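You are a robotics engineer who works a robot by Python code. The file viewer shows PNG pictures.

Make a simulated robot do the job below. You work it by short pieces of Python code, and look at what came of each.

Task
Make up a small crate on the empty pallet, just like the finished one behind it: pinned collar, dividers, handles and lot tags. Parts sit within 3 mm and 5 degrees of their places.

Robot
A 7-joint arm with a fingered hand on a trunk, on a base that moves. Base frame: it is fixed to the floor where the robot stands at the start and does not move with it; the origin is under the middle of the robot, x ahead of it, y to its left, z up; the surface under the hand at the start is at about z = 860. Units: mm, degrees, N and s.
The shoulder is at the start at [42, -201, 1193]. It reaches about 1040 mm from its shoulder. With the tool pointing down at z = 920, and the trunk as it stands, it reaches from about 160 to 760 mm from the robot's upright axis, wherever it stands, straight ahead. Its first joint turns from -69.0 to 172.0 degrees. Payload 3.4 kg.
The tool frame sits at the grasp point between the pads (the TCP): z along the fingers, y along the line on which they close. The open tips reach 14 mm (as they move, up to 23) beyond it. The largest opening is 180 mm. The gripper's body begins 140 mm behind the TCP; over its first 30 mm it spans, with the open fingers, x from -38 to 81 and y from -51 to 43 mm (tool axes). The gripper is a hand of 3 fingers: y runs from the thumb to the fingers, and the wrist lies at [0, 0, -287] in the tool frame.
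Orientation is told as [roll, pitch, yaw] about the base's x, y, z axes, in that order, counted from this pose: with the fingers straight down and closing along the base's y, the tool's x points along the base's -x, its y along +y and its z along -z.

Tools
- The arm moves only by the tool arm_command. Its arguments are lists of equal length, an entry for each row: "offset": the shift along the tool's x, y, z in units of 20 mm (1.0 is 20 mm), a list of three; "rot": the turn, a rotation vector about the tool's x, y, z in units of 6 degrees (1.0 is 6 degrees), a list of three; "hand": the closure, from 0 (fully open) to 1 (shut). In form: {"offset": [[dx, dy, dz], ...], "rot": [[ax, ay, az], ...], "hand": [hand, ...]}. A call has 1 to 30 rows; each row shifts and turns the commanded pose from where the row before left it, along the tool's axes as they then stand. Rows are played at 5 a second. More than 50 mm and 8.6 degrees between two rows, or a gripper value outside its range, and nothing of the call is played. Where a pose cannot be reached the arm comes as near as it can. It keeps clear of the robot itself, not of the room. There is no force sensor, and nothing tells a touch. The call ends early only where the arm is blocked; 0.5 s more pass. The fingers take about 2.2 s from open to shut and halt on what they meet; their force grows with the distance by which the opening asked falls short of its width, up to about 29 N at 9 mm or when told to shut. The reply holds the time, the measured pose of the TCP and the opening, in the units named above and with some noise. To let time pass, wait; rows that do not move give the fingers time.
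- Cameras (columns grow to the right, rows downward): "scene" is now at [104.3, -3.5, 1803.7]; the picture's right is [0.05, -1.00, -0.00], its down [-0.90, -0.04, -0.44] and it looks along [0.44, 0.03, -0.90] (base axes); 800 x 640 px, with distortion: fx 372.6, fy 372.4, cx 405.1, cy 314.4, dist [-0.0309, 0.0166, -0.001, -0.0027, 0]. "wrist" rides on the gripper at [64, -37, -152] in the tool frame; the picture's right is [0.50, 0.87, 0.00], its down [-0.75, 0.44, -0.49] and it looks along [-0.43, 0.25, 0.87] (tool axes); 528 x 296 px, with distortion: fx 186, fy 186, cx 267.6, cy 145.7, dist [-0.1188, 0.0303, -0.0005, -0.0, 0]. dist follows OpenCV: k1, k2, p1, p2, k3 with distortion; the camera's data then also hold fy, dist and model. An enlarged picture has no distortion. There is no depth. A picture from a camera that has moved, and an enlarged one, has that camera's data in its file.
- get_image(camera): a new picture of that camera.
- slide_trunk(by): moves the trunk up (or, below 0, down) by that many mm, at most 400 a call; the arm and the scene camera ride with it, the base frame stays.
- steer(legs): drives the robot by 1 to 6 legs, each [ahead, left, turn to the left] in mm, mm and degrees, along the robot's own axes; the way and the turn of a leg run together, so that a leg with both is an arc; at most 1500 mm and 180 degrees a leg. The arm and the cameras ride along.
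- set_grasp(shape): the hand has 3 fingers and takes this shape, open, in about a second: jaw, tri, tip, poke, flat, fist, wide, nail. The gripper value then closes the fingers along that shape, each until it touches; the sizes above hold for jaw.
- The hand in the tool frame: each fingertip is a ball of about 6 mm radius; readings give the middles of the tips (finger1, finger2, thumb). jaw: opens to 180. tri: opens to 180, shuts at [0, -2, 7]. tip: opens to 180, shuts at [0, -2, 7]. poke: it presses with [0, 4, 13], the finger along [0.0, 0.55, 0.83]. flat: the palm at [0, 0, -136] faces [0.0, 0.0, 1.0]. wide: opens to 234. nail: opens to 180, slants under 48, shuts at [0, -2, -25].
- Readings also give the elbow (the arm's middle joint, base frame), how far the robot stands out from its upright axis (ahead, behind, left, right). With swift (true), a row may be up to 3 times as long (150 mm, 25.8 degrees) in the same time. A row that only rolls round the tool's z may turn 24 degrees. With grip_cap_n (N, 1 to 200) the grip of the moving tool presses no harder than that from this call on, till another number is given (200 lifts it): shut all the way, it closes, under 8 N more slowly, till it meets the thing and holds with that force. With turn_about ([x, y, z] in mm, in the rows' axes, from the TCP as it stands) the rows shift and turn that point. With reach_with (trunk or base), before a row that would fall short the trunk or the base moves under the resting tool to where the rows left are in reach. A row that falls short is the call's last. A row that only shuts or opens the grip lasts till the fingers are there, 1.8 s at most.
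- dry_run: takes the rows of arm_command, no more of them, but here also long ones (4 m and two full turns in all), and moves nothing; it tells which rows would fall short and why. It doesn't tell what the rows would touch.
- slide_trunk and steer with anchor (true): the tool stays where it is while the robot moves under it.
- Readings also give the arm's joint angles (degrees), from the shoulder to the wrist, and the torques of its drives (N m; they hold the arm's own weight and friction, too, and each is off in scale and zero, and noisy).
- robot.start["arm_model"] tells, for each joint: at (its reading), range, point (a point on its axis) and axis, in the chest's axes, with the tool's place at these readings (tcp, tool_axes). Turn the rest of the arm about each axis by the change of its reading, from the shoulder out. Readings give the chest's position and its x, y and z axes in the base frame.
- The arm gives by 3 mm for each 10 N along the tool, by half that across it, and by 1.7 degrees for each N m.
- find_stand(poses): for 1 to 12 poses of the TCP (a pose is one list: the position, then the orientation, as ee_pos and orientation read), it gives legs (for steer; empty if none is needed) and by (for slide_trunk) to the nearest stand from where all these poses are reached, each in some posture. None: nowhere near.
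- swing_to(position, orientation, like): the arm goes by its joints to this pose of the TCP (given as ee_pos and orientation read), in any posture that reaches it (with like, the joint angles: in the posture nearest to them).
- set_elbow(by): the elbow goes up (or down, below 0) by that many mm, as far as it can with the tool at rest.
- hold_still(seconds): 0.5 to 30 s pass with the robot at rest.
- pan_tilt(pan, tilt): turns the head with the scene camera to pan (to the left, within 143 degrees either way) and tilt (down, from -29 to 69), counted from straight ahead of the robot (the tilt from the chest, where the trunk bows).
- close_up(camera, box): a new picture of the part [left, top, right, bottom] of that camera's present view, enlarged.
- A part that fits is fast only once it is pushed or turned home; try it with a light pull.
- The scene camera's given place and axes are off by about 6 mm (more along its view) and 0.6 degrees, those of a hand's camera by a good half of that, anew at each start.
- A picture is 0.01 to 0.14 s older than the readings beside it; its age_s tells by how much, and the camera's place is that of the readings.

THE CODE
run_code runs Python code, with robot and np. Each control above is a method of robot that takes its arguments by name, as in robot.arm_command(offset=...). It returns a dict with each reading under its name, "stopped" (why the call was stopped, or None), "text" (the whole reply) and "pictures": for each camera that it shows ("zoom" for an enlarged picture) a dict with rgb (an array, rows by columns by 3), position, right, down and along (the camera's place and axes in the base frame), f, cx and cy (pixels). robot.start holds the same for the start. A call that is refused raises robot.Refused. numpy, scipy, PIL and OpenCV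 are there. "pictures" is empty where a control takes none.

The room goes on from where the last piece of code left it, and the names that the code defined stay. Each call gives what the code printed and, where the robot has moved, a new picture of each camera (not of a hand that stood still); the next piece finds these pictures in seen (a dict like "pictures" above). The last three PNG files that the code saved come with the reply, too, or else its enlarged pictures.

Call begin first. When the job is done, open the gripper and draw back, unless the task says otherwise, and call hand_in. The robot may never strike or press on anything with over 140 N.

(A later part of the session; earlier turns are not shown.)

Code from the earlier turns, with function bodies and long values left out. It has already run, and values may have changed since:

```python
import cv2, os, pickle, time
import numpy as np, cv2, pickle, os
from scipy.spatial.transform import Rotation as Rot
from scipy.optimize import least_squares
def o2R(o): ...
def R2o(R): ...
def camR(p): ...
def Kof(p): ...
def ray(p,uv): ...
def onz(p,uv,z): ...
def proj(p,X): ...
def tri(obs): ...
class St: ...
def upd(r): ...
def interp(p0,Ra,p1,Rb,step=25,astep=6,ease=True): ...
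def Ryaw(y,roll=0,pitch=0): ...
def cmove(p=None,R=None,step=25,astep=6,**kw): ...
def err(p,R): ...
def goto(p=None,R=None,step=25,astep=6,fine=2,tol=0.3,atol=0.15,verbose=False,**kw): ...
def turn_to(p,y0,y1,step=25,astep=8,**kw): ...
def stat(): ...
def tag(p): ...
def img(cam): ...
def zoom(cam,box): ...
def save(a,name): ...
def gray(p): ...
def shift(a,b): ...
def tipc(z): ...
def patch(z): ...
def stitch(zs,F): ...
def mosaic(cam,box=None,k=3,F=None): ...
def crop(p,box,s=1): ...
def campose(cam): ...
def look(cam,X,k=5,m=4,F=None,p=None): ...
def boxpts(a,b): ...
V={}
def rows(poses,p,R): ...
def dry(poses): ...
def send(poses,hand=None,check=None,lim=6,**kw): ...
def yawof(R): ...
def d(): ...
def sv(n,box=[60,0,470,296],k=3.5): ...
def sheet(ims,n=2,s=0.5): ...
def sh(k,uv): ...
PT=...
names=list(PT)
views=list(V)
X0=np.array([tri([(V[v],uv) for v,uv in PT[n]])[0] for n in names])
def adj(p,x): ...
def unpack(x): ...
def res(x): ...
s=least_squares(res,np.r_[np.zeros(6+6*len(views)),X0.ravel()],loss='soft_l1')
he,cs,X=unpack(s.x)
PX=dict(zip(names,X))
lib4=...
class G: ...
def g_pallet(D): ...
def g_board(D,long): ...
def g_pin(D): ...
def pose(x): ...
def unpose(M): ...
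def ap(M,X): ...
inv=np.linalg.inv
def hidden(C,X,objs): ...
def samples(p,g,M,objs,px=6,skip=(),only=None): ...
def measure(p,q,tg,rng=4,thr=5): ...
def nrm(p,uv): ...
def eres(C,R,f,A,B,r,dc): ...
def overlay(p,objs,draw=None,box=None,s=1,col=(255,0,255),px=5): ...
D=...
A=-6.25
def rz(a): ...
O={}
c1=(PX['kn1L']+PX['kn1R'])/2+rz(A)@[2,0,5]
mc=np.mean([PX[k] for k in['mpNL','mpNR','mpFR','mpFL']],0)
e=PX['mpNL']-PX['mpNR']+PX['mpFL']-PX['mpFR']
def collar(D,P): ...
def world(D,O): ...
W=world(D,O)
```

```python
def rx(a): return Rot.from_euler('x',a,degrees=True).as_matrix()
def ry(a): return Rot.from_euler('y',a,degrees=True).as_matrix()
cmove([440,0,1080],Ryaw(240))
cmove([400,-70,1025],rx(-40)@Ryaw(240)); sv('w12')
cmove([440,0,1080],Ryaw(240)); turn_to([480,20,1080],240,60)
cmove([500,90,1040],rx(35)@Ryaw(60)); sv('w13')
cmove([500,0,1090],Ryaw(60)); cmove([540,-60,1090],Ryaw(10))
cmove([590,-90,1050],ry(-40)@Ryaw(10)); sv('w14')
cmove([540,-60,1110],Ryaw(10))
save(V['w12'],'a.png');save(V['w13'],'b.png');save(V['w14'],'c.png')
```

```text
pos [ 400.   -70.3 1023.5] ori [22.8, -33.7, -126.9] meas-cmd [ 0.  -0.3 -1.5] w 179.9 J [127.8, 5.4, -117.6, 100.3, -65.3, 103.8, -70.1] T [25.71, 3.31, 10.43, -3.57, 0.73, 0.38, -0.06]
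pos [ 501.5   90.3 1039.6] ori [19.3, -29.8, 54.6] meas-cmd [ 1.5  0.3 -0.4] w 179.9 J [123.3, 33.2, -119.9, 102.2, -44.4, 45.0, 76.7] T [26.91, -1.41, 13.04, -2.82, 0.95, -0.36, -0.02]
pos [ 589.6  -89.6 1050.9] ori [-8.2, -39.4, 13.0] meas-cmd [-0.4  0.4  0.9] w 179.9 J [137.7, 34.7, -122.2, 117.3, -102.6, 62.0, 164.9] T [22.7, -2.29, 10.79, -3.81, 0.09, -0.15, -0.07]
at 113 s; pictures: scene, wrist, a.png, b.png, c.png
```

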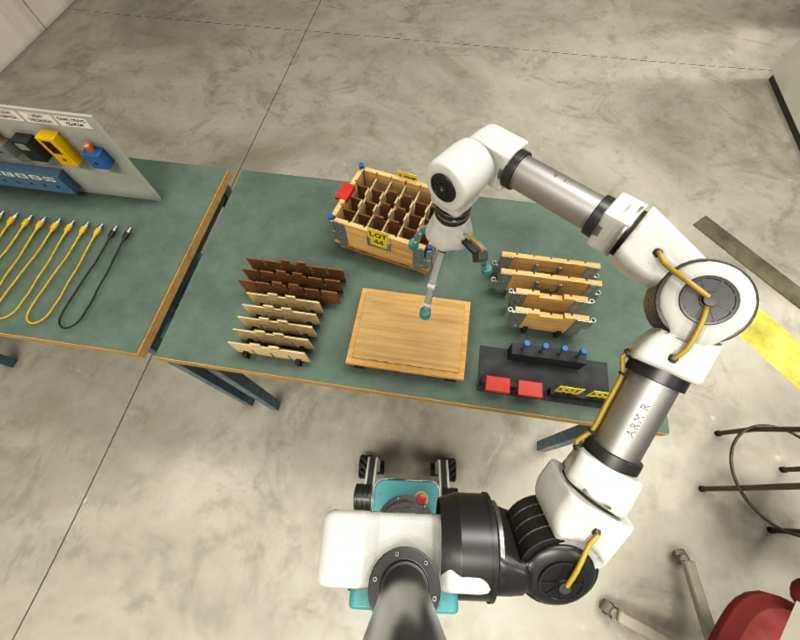

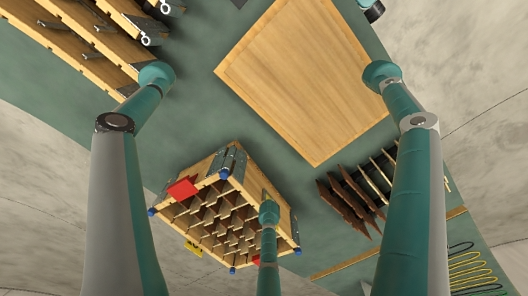

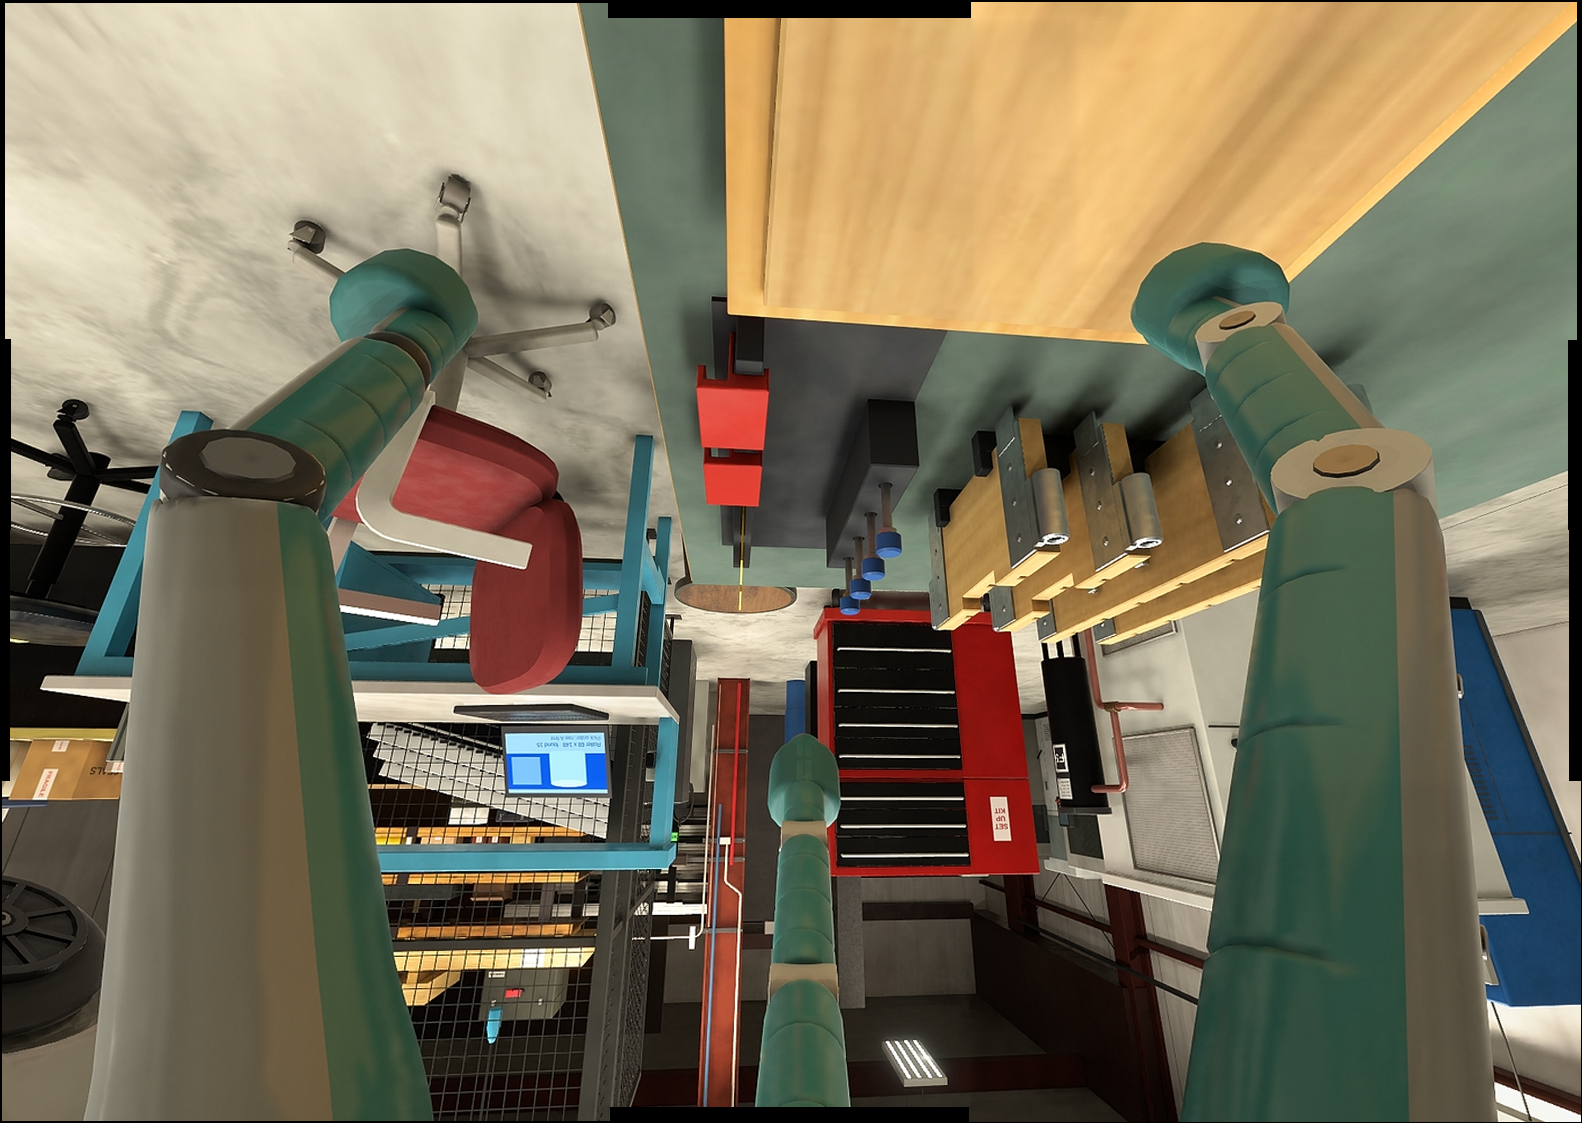

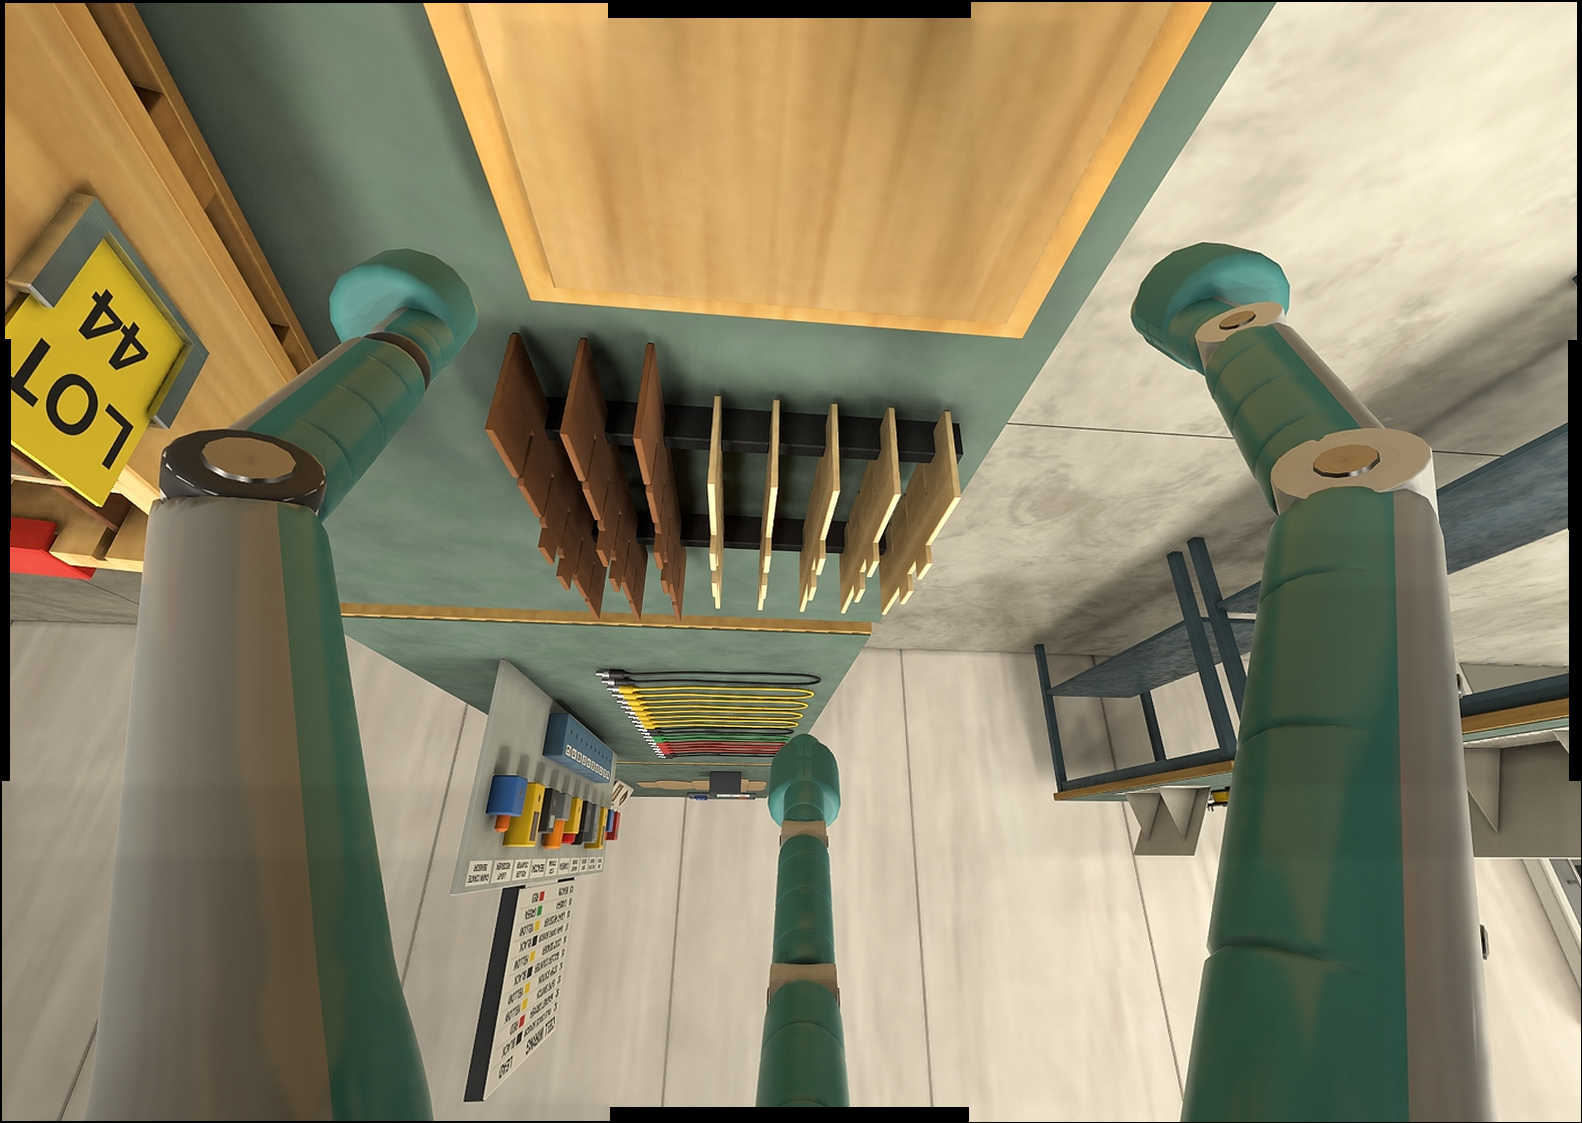

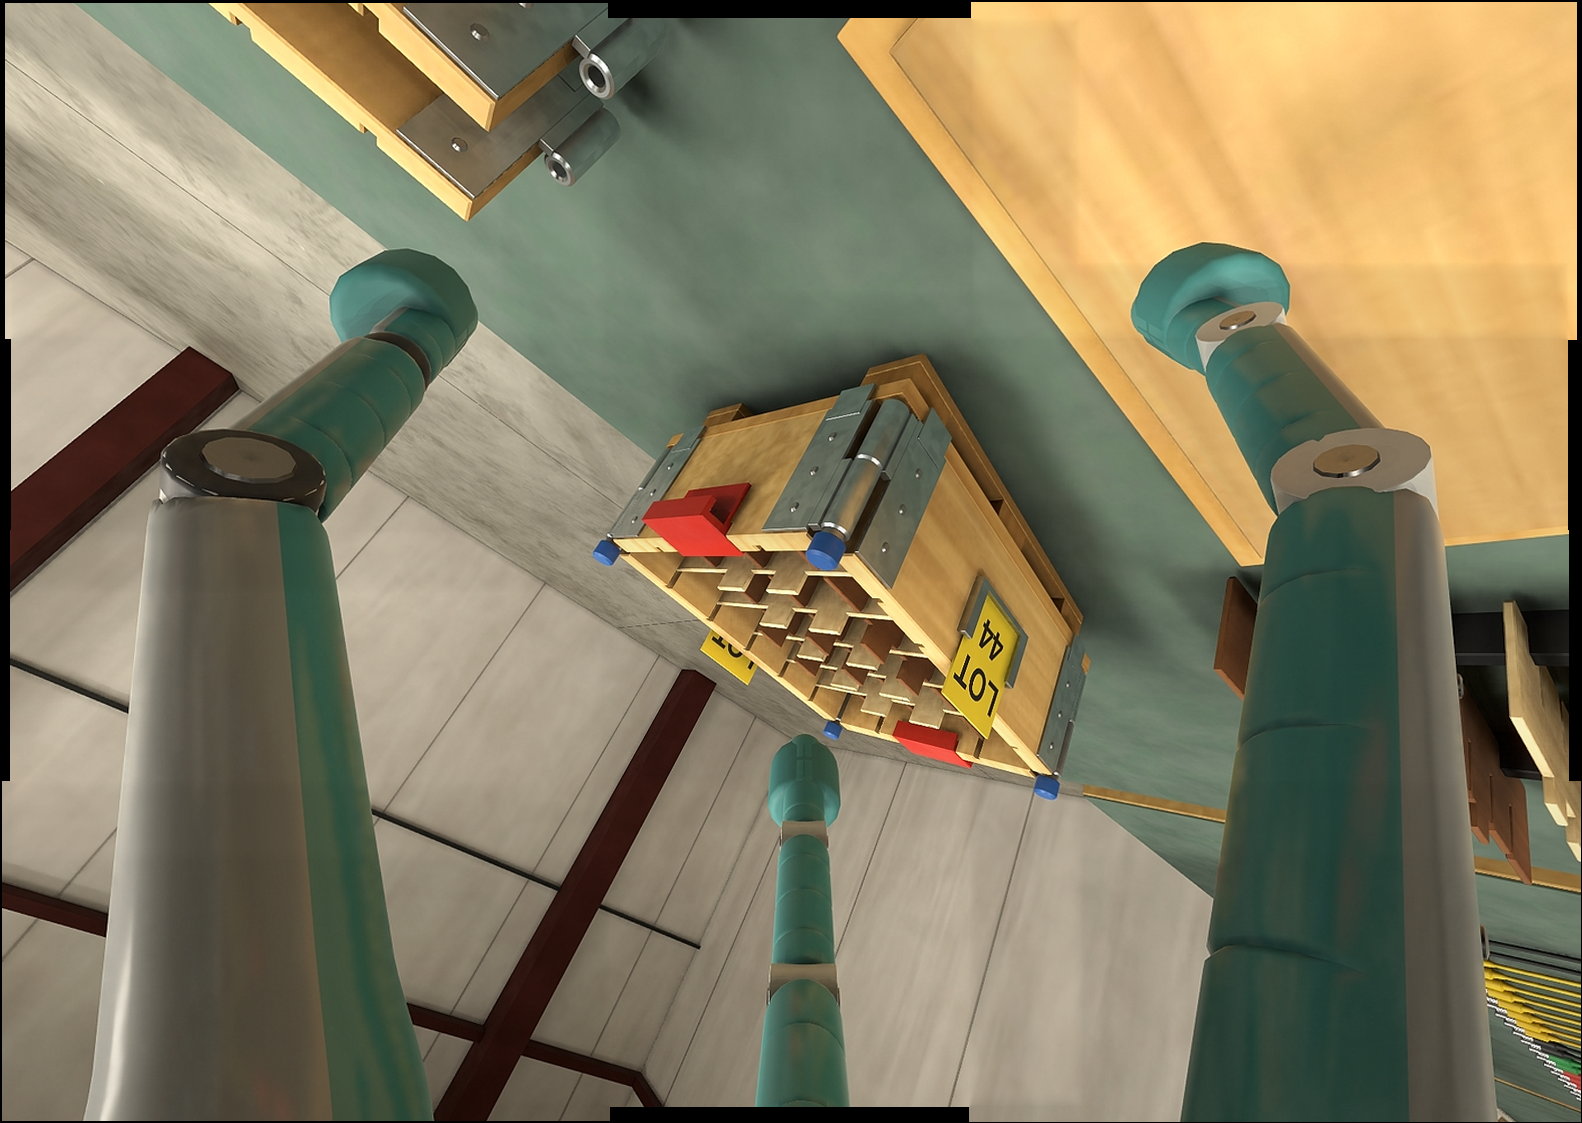

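```python
lib5=r'''
def adj(p,x):
    q=dict(p); R=camR(p); q['position']=p['position']+R@x[:3]; R=R@Rot.from_rotvec(x[3:6],degrees=True).as_matrix()
    q['right'],q['down'],q['along']=R.T; return q
def fit(views,camfn,worldfn,X,sig,rngs=(8,5,3,2,2),px=7,skip=(),use=None,prior=None,extra=None,verbose=False,sd=2.0,c=0.6,thr=5):
    """X: dict name->array; sig: dict name->sigma array (0 = fixed); camfn(X,v)->(C,R); worldfn(X)->dict"""
    X={k:np.array(v,float) for k,v in X.items()}
    P0={k:np.array((prior or {}).get(k,X[k]),float) for k in sig}
    free=[(k,i) for k in sig for i in range(X[k].size) if np.broadcast_to(sig[k],X[k].shape).ravel()[i]>0]
    sg=np.array([np.broadcast_to(sig[k],X[k].shape).ravel()[i] for k,i in free],float)
    for p in views.values():
        if 'fl' not in p: p['fl']=cv2.GaussianBlur(p['rgb'],(0,0),0.7)
    for rng in rngs:
        W=worldfn(X); keys=[k for k in W if use is None or use(k)]; objs=list(W.values()); off=np.cumsum([0]+[len(W[k][0].E) for k in keys])
        ms={}
        for v,p in views.items():
            C,R=camfn(X,v); q=dict(p,position=C,right=R[:,0],down=R[:,1],along=R[:,2]); I=[];U=[];Tg=[]
            for j,k in enumerate(keys):
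                idx,uv,tg=samples(q,*W[k],objs,px=px,skip=skip); I.append(idx+off[j]);U.append(uv);Tg.append(tg)
            I=np.concatenate(I); uv,ok=measure(q,np.concatenate(U),np.concatenate(Tg),rng,thr)
            if ok.sum(): ms[v]=(I[ok],nrm(q,uv[ok]),uv[ok])
        def edges(X):
            W=worldfn(X); return np.concatenate([ap(W[k][1],W[k][0].E.reshape(-1,3)).reshape(-1,2,3) for k in keys]),np.concatenate([W[k][0].r for k in keys])
        def res(X,base=None):
            E,r=edges(X); out={}; cams={v:camfn(X,v) for v in ms}
            if base is not None: ch=(np.abs(E-base[1]).max((1,2))>0)|(r!=base[2])
            for v,(I,dc,_) in ms.items():
                C,R=cams[v]
                if base is not None and np.array_equal(C,base[3][v][0]) and np.array_equal(R,base[3][v][1]):
                    k=ch[I]; o=base[0][v].copy()
                    if k.any(): o[k]=eres(C,R,views[v]['f'],E[I[k],0],E[I[k],1],r[I[k]],dc[k])
                    out[v]=o
                else: out[v]=eres(C,R,views[v]['f'],E[I,0],E[I,1],r[I],dc)
            return out,E,r,cams
        b=res(X); r0=np.concatenate(list(b[0].values())); J=np.zeros((len(r0),len(free)),np.float32)
        e0=extra(X) if extra else np.zeros(0); Je=np.zeros((len(e0),len(free)))
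        for n,(k,i) in enumerate(free):
            Y=dict(X); Y[k]=X[k].copy(); Y[k].reshape(-1)[i]+=.01
            J[:,n]=(np.concatenate(list(res(Y,b)[0].values()))-r0)/.01
            if extra: Je[:,n]=(extra(Y)-e0)/.01
        x0=np.array([X[k].reshape(-1)[i]-P0[k].reshape(-1)[i] for k,i in free]); dx=np.zeros(len(free))
        for it in range(8):
            r=r0+J@dx.astype(np.float32); cc=max(c,rng*.6*0.6**it); w=1/(1+(r/cc)**2)/sd**2
            Jw=J*w[:,None].astype(np.float32); H=(Jw.T@J).astype(float)+np.diag(1/sg**2)+Je.T@Je
            dx=dx-np.linalg.solve(H,Jw.T@r+(x0+dx)/sg**2+Je.T@(e0+Je@dx))
        for n,(k,i) in enumerate(free): X[k].reshape(-1)[i]+=dx[n]
        r=r0+J@dx
        if verbose: print('rng',rng,'n',len(r),'med',np.median(np.abs(r)).round(3),'inl',(np.abs(r)<1).mean().round(2))
    s=np.sqrt(np.diag(np.linalg.inv(H))); S={k:np.zeros(X[k].shape) for k in sig}
    for n,(k,i) in enumerate(free): S[k].reshape(-1)[i]=s[n]
    info={'S':S,'med':np.median(np.abs(r)),'inl':(np.abs(r)<1).mean(),'n':len(r),'ms':ms,'r':dict(zip(ms,np.split(r,np.cumsum([len(m[0]) for m in ms.values()])[:-1]))),'keys':keys,'off':off}
    return X,info
def setcam(p,C,R): return dict(p,position=C,right=R[:,0],down=R[:,1],along=R[:,2])
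'''
open('lib5.py','w').write(lib5); exec(lib5)
FP=[[(325,300),(345,260),(400,243),(450,255),(482,305),(472,345),(432,410),(335,520),(385,880),(440,1123),(80,1123),(143,500),(155,445),(215,425),(335,335)],
[(1125,310),(1150,255),(1210,237),(1275,255),(1295,295),(1290,330),(1385,425),(1435,450),(1445,520),(1505,1123),(1175,1123),(1268,515),(1195,380),(1145,350)],
[(765,790),(775,745),(805,728),(838,745),(846,800),(835,830),(855,1123),(752,1123),(775,830)]]
def mkmask(p,polys=()):
    m=p['valid'].astype(np.uint8)
    for q in polys: cv2.fillPoly(m,[np.array(q,np.int32)],0)
    p['mask']=cv2.erode(m,np.ones((11,11),np.uint8))>0
for v in V: mkmask(V[v],FP if v[0]=='w' else ())
pickle.dump(V,open('V.pkl','wb'))
X={'he':he.copy()}
for v in V: X['c'+v]=s.x[6+6*views.index(v):12+6*views.index(v)].copy() if v in views else np.zeros(6)
D.update(T=12.5,phr=7.5,H=92)
O['mod'][2]=908
for k in O: X['o'+k]=O[k].copy()
for k in D: X['d'+k]=np.array(float(D[k]))
X['dmpz']=np.array(104.)
def getD(X): return {k[1:]:float(v) for k,v in X.items() if k[0]=='d'}
def getO(X): return {k[1:]:v for k,v in X.items() if k[0]=='o'}
_cache={}
def cached(fn,D,*a):
    key=(fn.__name__,a,tuple(D.values()))
    if key not in _cache:
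        if len(_cache)>300: _cache.clear()
        _cache[key]=fn(D,*a)
    return _cache[key]
def world(D,O):
    gl,gs,gp,gq=cached(g_board,D,1),cached(g_board,D,0),cached(g_pallet,D),cached(g_pin,D)
    W={'pal':(gp,pose(O['pal']))}
    for i in range(4): W['b%d'%(i+1)]=(gs if i<2 else gl,pose(O['b%d'%(i+1)])); W['pin%d'%(i+1)]=(gq,pose(O['pin%d'%(i+1)]))
    P=pose(O['mod']); W['mod']=(gp,P)
    for k,M in collar(D,P).items(): W['m'+k]=(gl if k in 'NF' else gs,M)
    for sx in(-1,1):
        for sy in(-1,1): W['mp%d%d'%(sx,sy)]=(gq,P@pose([sx*D['ks']/2,sy*D['kl']/2,D['mpz']]))
    return W
def camfn(X,v):
    p=adj(V[v],X['c'+v]+(X['he'] if v[0]=='w' else 0)); return p['position'],camR(p)
wf=lambda X: world(getD(X),getO(X))
sig={'he':np.array([3,3,3,.4,.4,.4])}; prior={'he':np.zeros(6)}
for v in V: sig['c'+v]=np.array([.6,.6,.6,.06,.06,.06]) if v[0]=='w' else np.array([6,6,8,.6,.6,.6]); prior['c'+v]=np.zeros(6)
for k in O: sig['o'+k]=np.array([5,5,5,0,0,0]) if 'pin' in k else np.array([5,5,5,2,.5,.5])
for k in D: sig['d'+k]=np.array(3.)
for k in['mz','pl','pe','kzl0','kzs0','psr']: sig.pop('d'+k)
t=time.time()
X,info=fit(V,camfn,wf,X,sig,rngs=(7,5,4,3,2),skip=('groove','shaft'),prior=prior,verbose=True); print(time.time()-t)
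print(X['he'],info['S']['he']); print({k:round(v,2) for k,v in getD(X).items()})
for k,v in getO(X).items(): print(k,v)
for v in V: print(v,X['c'+v],np.median(np.abs(info['r'][v])).round(2))
```

```text
rng 7 n 24058 med 0.512 inl 0.66
rng 5 n 24464 med 0.303 inl 0.79
rng 4 n 24452 med 0.24 inl 0.84
rng 3 n 24280 med 0.217 inl 0.87
rng 2 n 23974 med 0.201 inl 0.89
16.705249071121216
[ 0.59  1.02  5.05  0.08 -0.54  0.05] [0.19 0.38 0.48 0.02 0.03 0.04]
{'PD': 219.52, 'PW': 299.5, 'DD': 190.82, 'DW': 270.33, 'dh': 7.03, 'pt': 10.67, 'LL': 265.78, 'LS': 185.73, 'T': 14.01, 'H': 89.95, 'gw': 4.92, 'gd': 4.99, 'gpl': 45.98, 'gps': 48.92, 'nw': 61.86, 'nd': 10.09, 'pw': 32.59, 'pz': -0.4, 'plt': 0.89, 'pe': 0.0, 'tbt': 2.69, 'tb0': 4.04, 'tb1': 27.96, 'tbl': 10.04, 'kl': 287.7, 'ks': 207.72, 'ky': 1.01, 'kzl1': 46.36, 'kzl0': 86.0, 'kzs1': 4.06, 'kzs0': 45.0, 'kro': 7.44, 'kri': 4.76, 'hy': 5.54, 'hw': 69.88, 'hb': 8.99, 'hz1': 17.81, 'hz0': 51.57, 'hbb': 7.19, 'phr': 7.92, 'phc': -0.09, 'phh': 10.1, 'pl': 30.0, 'psr': 2.5, 'mz': 90.0, 'mpz': 101.57}
pal [493.89   5.26 906.35  -6.25   0.07  -0.02]
b1 [ 530.18 -350.44  965.88   83.75   -0.17    0.  ]
b2 [ 584.83 -356.41  965.86   83.72   -0.06    0.07]
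b3 [ 639.49 -362.43  965.78   83.74   -0.17   -0.03]
b4 [ 694.11 -368.43  965.84   83.76   -0.18   -0.02]
pin1 [ 452.29 -282.67  956.27    0.      0.      0.  ]
pin2 [ 447.27 -328.31  956.26    0.      0.      0.  ]
pin3 [ 442.23 -373.94  956.28    0.      0.      0.  ]
pin4 [ 437.23 -419.62  956.3     0.      0.      0.  ]
mod [837.67  66.29 906.18 -18.68   0.05  -0.02]
w1 [ 0.71 -1.2  -0.08  0.02  0.02  0.09] 0.18
s1 [ 0.64 -3.73 -0.35 -0.05  0.06  0.42] 0.17
w2 [-0.63 -0.45 -1.86 -0.01  0.01 -0.07] 0.22
w3 [ 1.4  -0.49  0.21  0.    0.01  0.06] 0.22
w4 [-0.03  0.74 -0.21  0.05 -0.01 -0.01] 0.18
w5 [-0.21 -0.34  0.32  0.   -0.01 -0.  ] 0.15
w6 [ 0.46 -0.35  0.42 -0.02  0.    0.05] 0.14
w7 [-0.83  0.48  0.57  0.   -0.03 -0.03] 0.28
w8 [-0.91  0.56  0.35 -0.02  0.02 -0.11] 0.25
w9 [-0.6  -0.66  0.9   0.06  0.   -0.02] 0.19
w10 [ 0.32  0.24 -0.85 -0.02 -0.02  0.02] 0.17
w11 [ 0.62 -0.05  0.57  0.01  0.01  0.07] 0.25
w12 [ 0.76  0.73  0.41  0.01  0.03 -0.02] 0.37
w13 [-0.97  0.57 -0.52 -0.02 -0.05 -0.03] 0.14
w14 [-0.07  0.26 -0.02 -0.05 -0.    0.01] 0.26
at 113 s; pictures: none, as the robot has not moved
```

```python
CS={v:setcam(V[v],*camfn(X,v)) for v in V}
PAL=pose(np.r_[X['opal'][:4],0,0])
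def T3(*o):
    Xp,e=tri([(CS[v],uv) for v,uv in o]); print(Xp,'pal',ap(inv(PAL),Xp),np.round(e,1)); return Xp
T3(('s1',(652,785)),('w13',(635,437)));T3(('s1',(670,848)),('w13',(651,343)));T3(('s1',(119,718)),('w13',(680,619)))
T3(('s1',(685,668)),('w13',(486,428)))
T3(('s1',(477,1110)),('w13',(957,496)));T3(('s1',(509,1157)),('w13',(947,411)));T3(('s1',(69,1052)),('w13',(886,614)))
T3(('s1',(555,839)),('w13',(711,482)))
print('tags');T3(('s1',(1851,1287)),('w1',(1003,521)));T3(('s1',(1987,1303)),('w1',(1096,426)));T3(('s1',(2036,1315)),('w1',(1133,390)))
print('model tag');T3(('s1',(812,441)),('w14',(987,738)));T3(('s1',(925,472)),('w14',(942,696)))
save(sheet([crop(V['s1'],[40,580,740,1200],1.15),crop(V['w5'],[660,320,1360,940],1.15),crop(V['w12'],[660,280,980,560],2.5),crop(V['s1'],[1400,1180,2200,1440],1)],2,1),'a.png')
```

```text
[587.31 205.33 932.93] pal [ 71.08 209.05  26.58] [0.7 0.7]
[585.8  206.52 869.04] pal [ 69.45 210.07 -37.31] [0.1 0.1]
[616.84 484.71 930.58] pal [ 70.02 489.98  24.23] [1.1 1.1]
[657.96 196.81 933.02] pal [142.24 208.27  26.67] [0.1 0.1]
[412.36 266.27 931.34] pal [-109.46  250.58   24.99] [0.2 0.2]
[411.6  266.17 868.75] pal [-110.21  250.4   -37.6 ] [0.5 0.5]
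[432.41 463.35 933.34] pal [-110.99  448.67   26.99] [0.6 0.6]
[555.42 250.06 931.67] pal [ 34.52 250.04  25.32] [0.8 0.8]
tags
[ 353.04 -359.89  933.96] pal [-100.26 -378.32   27.61] [0.1 0.1]
[ 347.87 -418.27  935.27] pal [ -99.03 -436.92   28.91] [0.1 0.1]
[ 343.99 -438.95  933.83] pal [-100.65 -457.89   27.47] [0.6 0.6]
model tag
[ 741.12  130.05 1014.91] pal [232.18 150.96 108.55] [0.2 0.2]
[ 721.03   72.61 1017.91] pal [218.46  91.68 111.55] [0.8 0.8]
at 113 s; pictures: a.png
```

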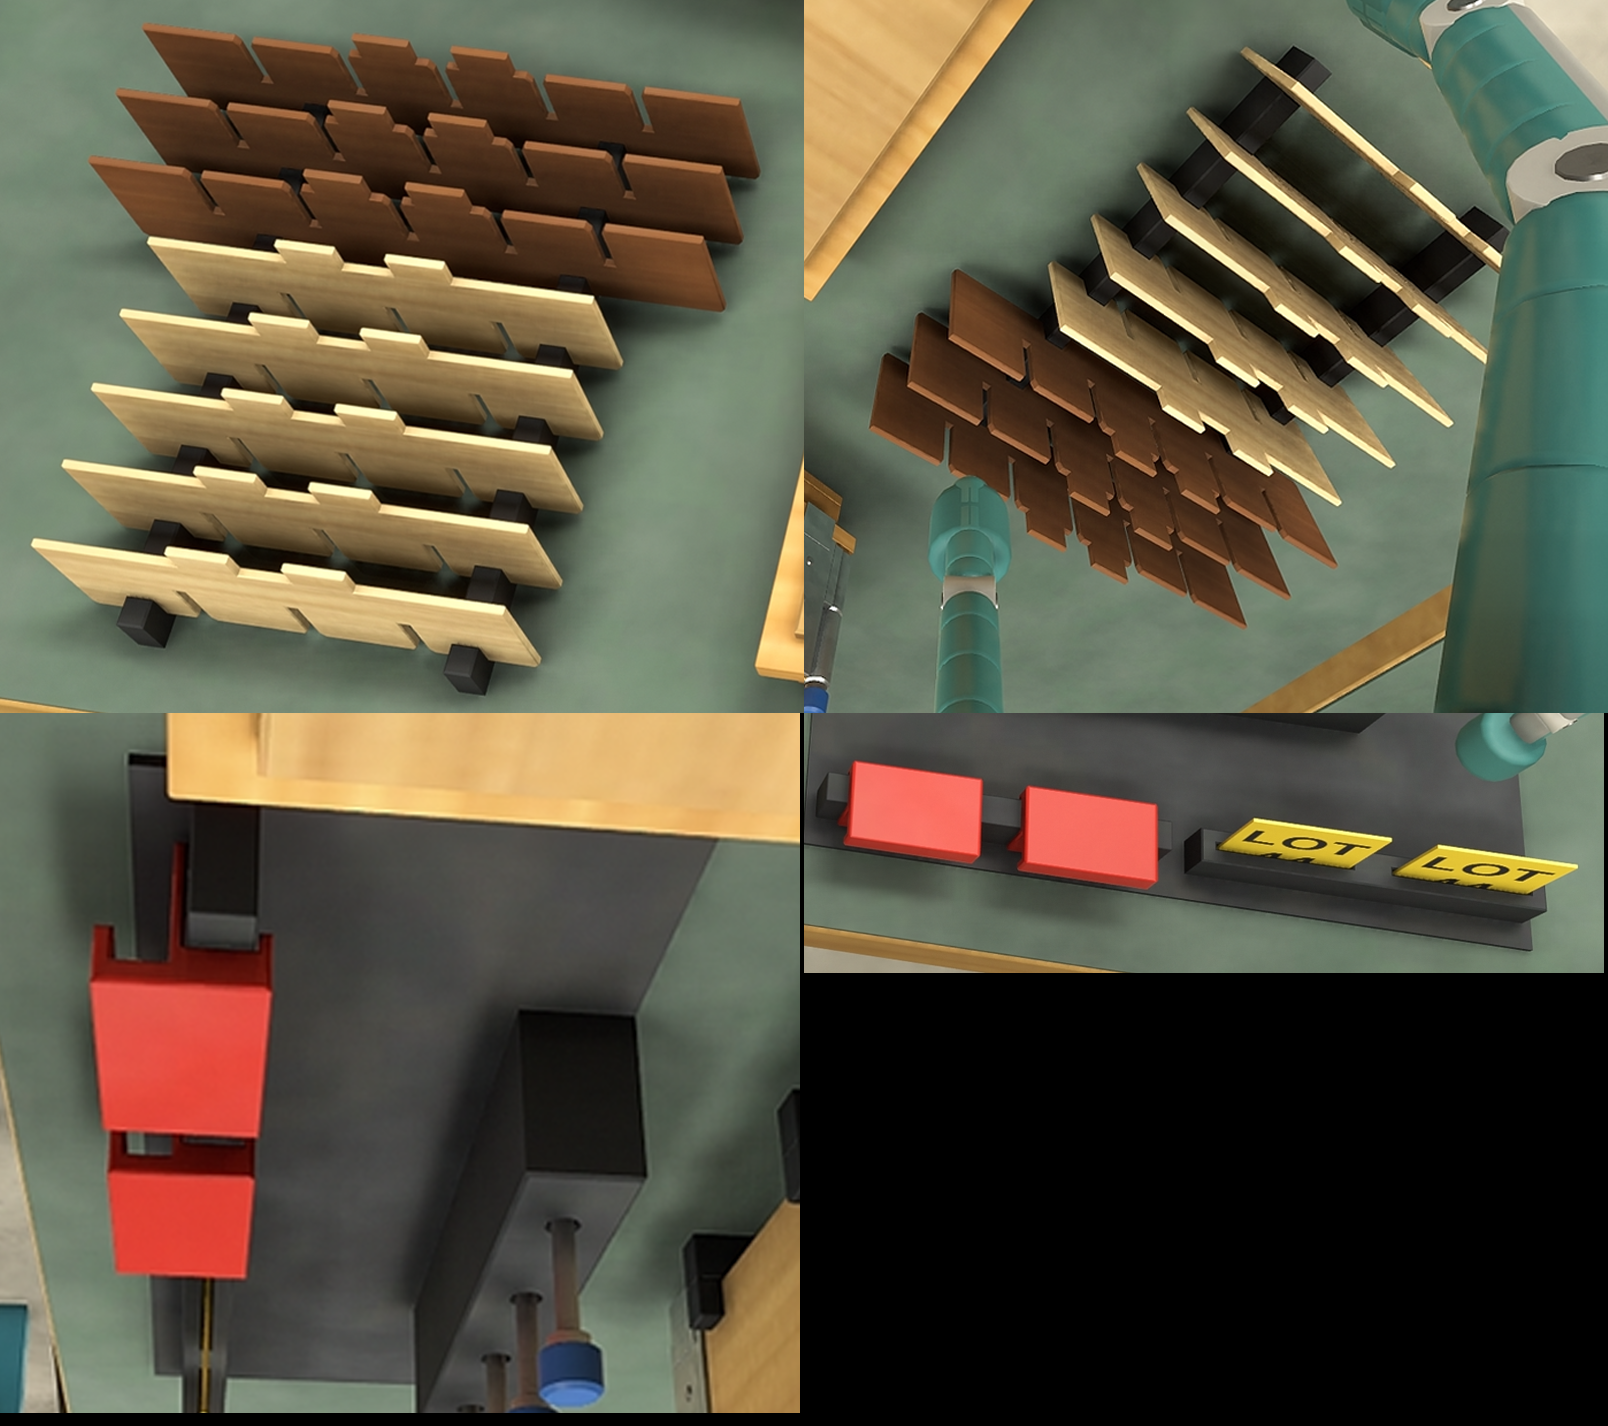

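```python
lib6=r'''
def prism(g,P,t,n='',axis='y'):
    f=(lambda a,b,c:(a,c,b)) if axis=='y' else (lambda a,b,c:(c,a,b))
    for s in(-1,1): g.poly([f(a,b,s*t/2) for a,b in P],n=n)
    for a,b in P: g.seg(f(a,b,-t/2),f(a,b,t/2),n=n)
def g_div(D,dark):
    g=G(); L=(D['vLd'] if dark else D['vLl'])/2; H=D['vH']; t=D['vt']; sw=D['vsw']/2; sd=D['vsd']; c=D['vc']; eh=D['veh']; ew=D['vew']/2; bc=D['vbc']
    gs=np.arange(-2,3)*D['gpl'] if dark else np.arange(-1,2)*D['gps']; ec=D['ved'] if dark else D['vel']
    top=[(-L,0),(L,0)]
    ft=[(s*ec,[(s*ec-ew,0),(s*ec-ew,eh),(s*ec+ew,eh),(s*ec+ew,0)]) for s in(-1,1)]
    if dark: ft+=[(x,[(x-sw-c,0),(x-sw,-c),(x-sw,-sd),(x+sw,-sd),(x+sw,-c),(x+sw+c,0)]) for x in gs]
    P=[(-L,0)]+[q for x,f in sorted(ft,key=lambda a:a[0]) for q in f]+[(L,0),(L,-H+bc),(L-bc,-H)]
    if not dark:
        for x in gs[::-1]: P+=[(x+sw+c,-H),(x+sw,-H+c),(x+sw,-H+sd),(x-sw,-H+sd),(x-sw,-H+c),(x-sw-c,-H)]
    P+=[(-L+bc,-H),(-L,-H+bc)]
    prism(g,P,t,'div')
    xs=np.r_[-L,np.c_[gs-sw,gs+sw].ravel(),L].reshape(-1,2)
    for a,b in xs: g.occ(np.array((a,-t/2,-H)),np.array((b,t/2,0)))
    g.occ(np.array((-L,-t/2,-H if dark else -H+sd)),np.array((L,t/2,-sd if dark else 0)))
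    for s in(-1,1): g.occ(np.array((s*ec-ew,-t/2,-1)),np.array((s*ec+ew,t/2,eh)))
    return g.done()
def g_handle(D):
    g=G(); a=D['Hc']/2; i=a+D['Hti']; o=a+D['Hto']; e=D['He']; l=e-D['Htl']; t=D['Ht']; L=D['HL']
    P=[(-i,0),(e,0),(e,-D['Hzl']),(l,-D['Hzl']),(l,-t),(o,-t),(o,-D['Hzo']),(a,-D['Hzo']),(a,-t),(-a,-t),(-a,-D['Hzi']),(-i,-D['Hzi'])]
    prism(g,P,L,'handle','x')
    for y0,y1,z in[(-i,e,t),(l,e,D['Hzl']),(a,o,D['Hzo']),(-i,-a,D['Hzi'])]: g.occ(np.array((-L/2,y0,-z)),np.array((L/2,y1,0)))
    return g.done()
def g_tag(D):
    g=G(); g.box((-D['tW']/2,-D['tt']/2,-D['tH']),(D['tW']/2,D['tt']/2,0),n='tag'); return g.done()
def g_occ(bs):
    g=G()
    for a,b in bs: g.occ(np.array(a,float),np.array(b,float))
    g.E=np.zeros((0,2,3)); return g.done()
'''
open('lib6.py','w').write(lib6); exec(lib6)
D2=dict(vLd=280,vLl=200,vH=66,vt=4,vsw=5,vsd=33,vc=3,veh=12,vew=24,vbc=2,ved=23,vel=24.5,Hc=15.5,Hti=3,Hto=3,He=28,Htl=4,Ht=10,HL=60,Hzl=22,Hzo=45,Hzi=22,tW=60,tt=2,tH=66,mvz=73,mhz=93,mtz=110,mty=9)
for k in D2: X['d'+k]=np.array(float(D2[k]))
def inpal(x,y,z,yaw): return unpose(PAL@pose([x,y,z,yaw]))
for i in range(8): X['ov%d'%(i+1)]=inpal(-110+36*i,350,26,90)
X['oh1']=inpal(-100,-236,-3,90);X['oh2']=inpal(-100,-313,-3,90)
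X['ot1']=inpal(-100,-408,28,90);X['ot2']=inpal(-100,-488,28,90)
gocc=g_occ([((-107,-355,-45),(-93,-192,-13.5)),((-109,-528,-45),(-91,-368,-16)),((-122,267,-45),(155,283,-21)),((-122,417,-45),(155,433,-21))])
gocc.E=np.zeros((0,2,3))
def contents(D,P):
    C=collar(D,P); Q={}
    for i in range(3): Q['D%d'%i]=P@pose([(i-1)*D['gps'],0,D['mvz'],90])
    for i in range(5): Q['V%d'%i]=P@pose([0,(i-2)*D['gpl'],D['mvz'],0])
    for k in 'LR': Q['H'+k]=C[k]@pose([0,0,D['mhz']-D['H']])
    for k in 'NF': Q['T'+k]=C[k]@pose([0,D['mty'],D['mtz']-D['H']])
    return Q
def world2(D,O):
    W=world(D,O); gd,gv,gh,gt=cached(g_div,D,1),cached(g_div,D,0),cached(g_handle,D),cached(g_tag,D)
    for i in range(8): W['v%d'%(i+1)]=(gv if i<5 else gd,pose(O['v%d'%(i+1)]))
    for i in(1,2): W['h%d'%i]=(gh,pose(O['h%d'%i])); W['t%d'%i]=(gt,pose(O['t%d'%i]))
    for k,M in contents(D,pose(O['mod'])).items(): W['m'+k]=({'D':gd,'V':gv,'H':gh,'T':gt}[k[0]],M)
    W['occ']=(gocc,PAL)
    return W
wf2=lambda X: world2(getD(X),getO(X))
W=wf2(X); ob=list(W.values())
save(sheet([overlay(CS['s1'],ob,box=[40,580,740,1200],s=1.15),overlay(CS['s1'],ob,box=[600,60,1300,680],s=1.15),overlay(CS['w12'],ob,box=[660,280,980,560],s=2.5),overlay(CS['s1'],ob,box=[1400,1180,2200,1440])],2,1),'a.png')
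```

```text
Traceback (most recent call last):
  File "code19", line 61, in <module>
    save(sheet([overlay(CS['s1'],ob,box=[40,580,740,1200],s=1.15),overlay(CS['s1'],ob,box=[600,60,1300,680],s=1.15),overlay(CS['w12'],ob,box=[660,280,980,560],s=2.5),overlay(CS['s1'],ob,box=[1400,1180,2200,1440])],2,1),'a.png')
                ~~~~~~~^^^^^^^^^^^^^^^^^^^^^^^^^^^^^^^^^^^^^^^^^^
TypeError: ufunc 'bitwise_and' not supported for the input types, and the inputs could not be safely coerced to any supported types according to the casting rule ''safe''
at 113 s; pictures: none, as the robot has not moved
```

```python
lib4=lib4.replace("    C=p['position']; E=ap(M","    if not len(g.E): return np.zeros(0,int),np.zeros((0,2)),np.zeros((0,2))\n    C=p['position']; E=ap(M")
open('lib4.py','w').write(lib4); exec(lib4)
save(sheet([overlay(CS['s1'],ob,box=[40,580,740,1200],s=1.15),overlay(CS['s1'],ob,box=[600,60,1300,680],s=1.15),overlay(CS['w12'],ob,box=[660,280,980,560],s=2.5),overlay(CS['s1'],ob,box=[1400,1180,2200,1440])],2,1),'a.png')
```

```text
at 113 s; pictures: a.png
```

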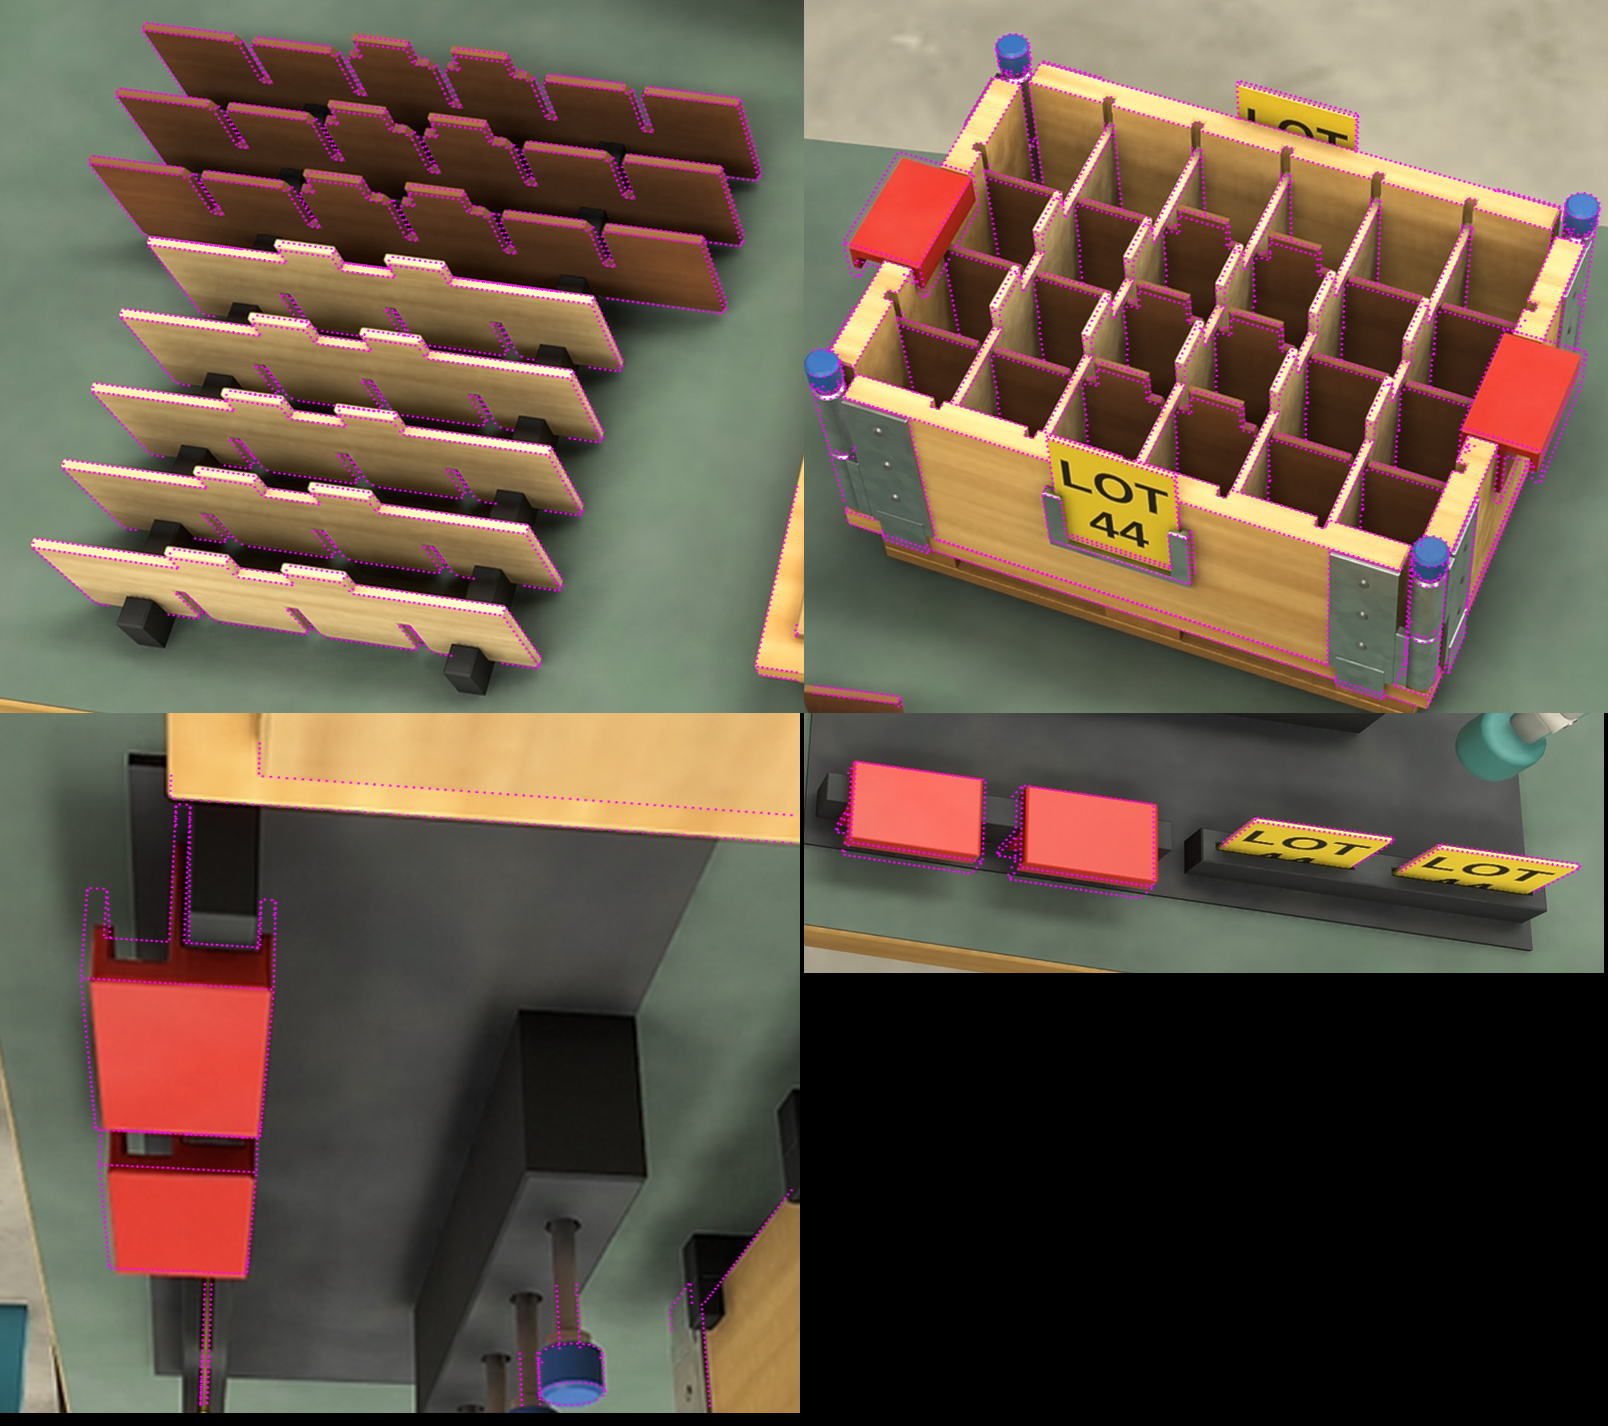

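```python
for k,v in dict(He=26,Ht=6,Hzl=12,Hzo=34,Hzi=12,mhz=87,vH=64,mvz=71,pl=45,psr=3,tH=64,pz=0.5,plt=1.2).items(): X['d'+k]=np.array(float(v))
for k in D2: sig['d'+k]=np.array(2.)
sig['dpsr']=np.array(1.); sig.pop('dtH'); sig['dpz']=np.array(.3)
for k in ['v%d'%i for i in range(1,9)]+['h1','h2','t1','t2']: sig['o'+k]=np.array([3,3,3,1,1,.5])
t=time.time()
X,info=fit(V,camfn,wf2,X,sig,rngs=(5,4,3,2,2),skip=('groove',),prior=prior,verbose=True); print(time.time()-t)
print(X['he'],info['S']['he']); print({k:round(v,2) for k,v in getD(X).items()})
PAL=pose(np.r_[X['opal'][:4],0,0])
for k,v in getO(X).items(): print(k,v,unpose(inv(PAL)@pose(v)))
CS={v:setcam(V[v],*camfn(X,v)) for v in V}
W=wf2(X); ob=list(W.values())
save(sheet([overlay(CS['w3'],ob,box=[540,480,940,800],s=2),overlay(CS['w2'],ob,box=[820,820,1220,1120],s=2),overlay(CS['w12'],ob,box=[660,300,1060,620],s=2),overlay(CS['w13'],ob,box=[0,180,400,500],s=2)],2,1),'a.png')
pickle.dump(X,open('X.pkl','wb'))
```

```text
rng 5 n 41762 med 0.239 inl 0.79
rng 4 n 42343 med 0.229 inl 0.81
rng 3 n 42300 med 0.201 inl 0.86
rng 2 n 42099 med 0.183 inl 0.91
rng 2 n 42090 med 0.178 inl 0.91
63.88457918167114
[ 0.62  0.84  5.35  0.08 -0.54  0.05] [0.18 0.32 0.41 0.02 0.03 0.04]
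{'PD': 219.53, 'PW': 299.49, 'DD': 190.87, 'DW': 270.51, 'dh': 7.12, 'pt': 10.7, 'LL': 265.71, 'LS': 185.87, 'T': 14.02, 'H': 89.88, 'gw': 4.92, 'gd': 4.99, 'gpl': 45.97, 'gps': 48.97, 'nw': 61.89, 'nd': 10.13, 'pw': 32.09, 'pz': 0.01, 'plt': 1.68, 'pe': 0.0, 'tbt': 2.67, 'tb0': 4.04, 'tb1': 27.96, 'tbl': 10.09, 'kl': 287.74, 'ks': 207.74, 'ky': 1.01, 'kzl1': 46.36, 'kzl0': 86.0, 'kzs1': 4.22, 'kzs0': 45.0, 'kro': 7.43, 'kri': 4.77, 'hy': 5.5, 'hw': 69.91, 'hb': 9.01, 'hz1': 17.8, 'hz0': 51.57, 'hbb': 7.23, 'phr': 7.93, 'phc': -0.09, 'phh': 10.09, 'pl': 45.0, 'psr': 2.91, 'mz': 90.0, 'mpz': 101.48, 'vLd': 279.73, 'vLl': 199.83, 'vH': 65.0, 'vt': 3.88, 'vsw': 5.76, 'vsd': 33.91, 'vc': 1.85, 'veh': 14.01, 'vew': 25.38, 'vbc': 2.07, 'ved': 22.99, 'vel': 24.5, 'Hc': 15.68, 'Hti': 2.69, 'Hto': 2.71, 'He': 25.9, 'Htl': 3.83, 'Ht': 9.42, 'HL': 59.31, 'Hzl': 13.85, 'Hzo': 35.66, 'Hzi': 14.33, 'tW': 59.98, 'tt': 1.59, 'tH': 64.0, 'mvz': 74.35, 'mhz': 90.81, 'mtz': 108.92, 'mty': 8.5}
pal [493.89   5.29 905.99  -6.26   0.06  -0.03] [ 0.    0.    0.    0.    0.06 -0.03]
b1 [ 530.2  -350.42  965.49   83.73   -0.12    0.03] [  74.9  -349.63   59.49   89.99   -0.12    0.03]
b2 [ 584.82 -356.41  965.48   83.71   -0.01    0.05] [ 129.85 -349.63   59.49   89.97   -0.01    0.05]
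b3 [ 639.43 -362.38  965.46   83.74   -0.18   -0.03] [ 184.78 -349.6    59.47   90.     -0.18   -0.03]
b4 [ 694.01 -368.38  965.53   83.74   -0.19   -0.  ] [ 239.69 -349.61   59.54   90.     -0.19   -0.  ]
pin1 [ 452.27 -282.67  955.85    0.      0.      0.  ] [  -9.96 -290.78   49.86    6.26    0.      0.  ]
pin2 [ 447.25 -328.34  955.84    0.      0.      0.  ] [  -9.97 -336.73   49.85    6.26    0.      0.  ]
pin3 [ 442.22 -373.98  955.85    0.      0.      0.  ] [  -9.99 -382.65   49.86    6.26    0.      0.  ]
pin4 [ 437.22 -419.68  955.82    0.      0.      0.  ] [  -9.97 -428.62   49.83    6.26    0.      0.  ]
mod [837.65  66.28 905.87 -18.69   0.04  -0.02] [335.05  98.13  -0.12 -12.42   0.04  -0.02]
v1 [422.81 365.15 932.18  83.73  -0.03  -0.05] [-109.92  349.95   26.19   89.99   -0.03   -0.05]
v2 [458.58 361.13 932.23  83.73  -0.02  -0.04] [-73.92 349.86  26.24  90.    -0.02  -0.04]
v3 [494.34 357.18 932.27  83.74   0.01  -0.03] [-37.94 349.84  26.28  90.     0.01  -0.03]
v4 [530.08 353.21 932.29  83.74   0.    -0.02] [ -1.98 349.79  26.3   90.     0.    -0.02]
v5 [565.85 349.26 932.24  83.7   -0.03  -0.01] [ 34.01 349.77  26.25  89.97  -0.03  -0.01]
v6 [601.62 345.4  932.22  83.71   0.02  -0.02] [ 69.98 349.83  26.23  89.98   0.02  -0.02]
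v7 [637.33 341.4  932.32  83.72  -0.16  -0.05] [105.92 349.75  26.33  89.99  -0.16  -0.05]
v8 [673.18 337.58 932.15  83.73  -0.17  -0.05] [141.97 349.86  26.16  89.99  -0.17  -0.05]
h1 [ 368.86 -217.19  904.14   83.8    -0.02    0.01] [-100.02 -234.8    -1.86   90.06   -0.02    0.01]
h2 [ 360.13 -296.61  904.06   83.72   -0.02    0.02] [-100.03 -314.69   -1.93   89.98   -0.02    0.02]
t1 [ 350.14 -389.02  933.23   83.77   -0.      0.07] [ -99.87 -407.64   27.24   90.03   -0.      0.07]
t2 [ 341.4  -468.44  933.3    83.65   -0.04    0.  ] [ -99.9  -487.54   27.31   89.91   -0.04    0.  ]
at 113 s; pictures: a.png
```

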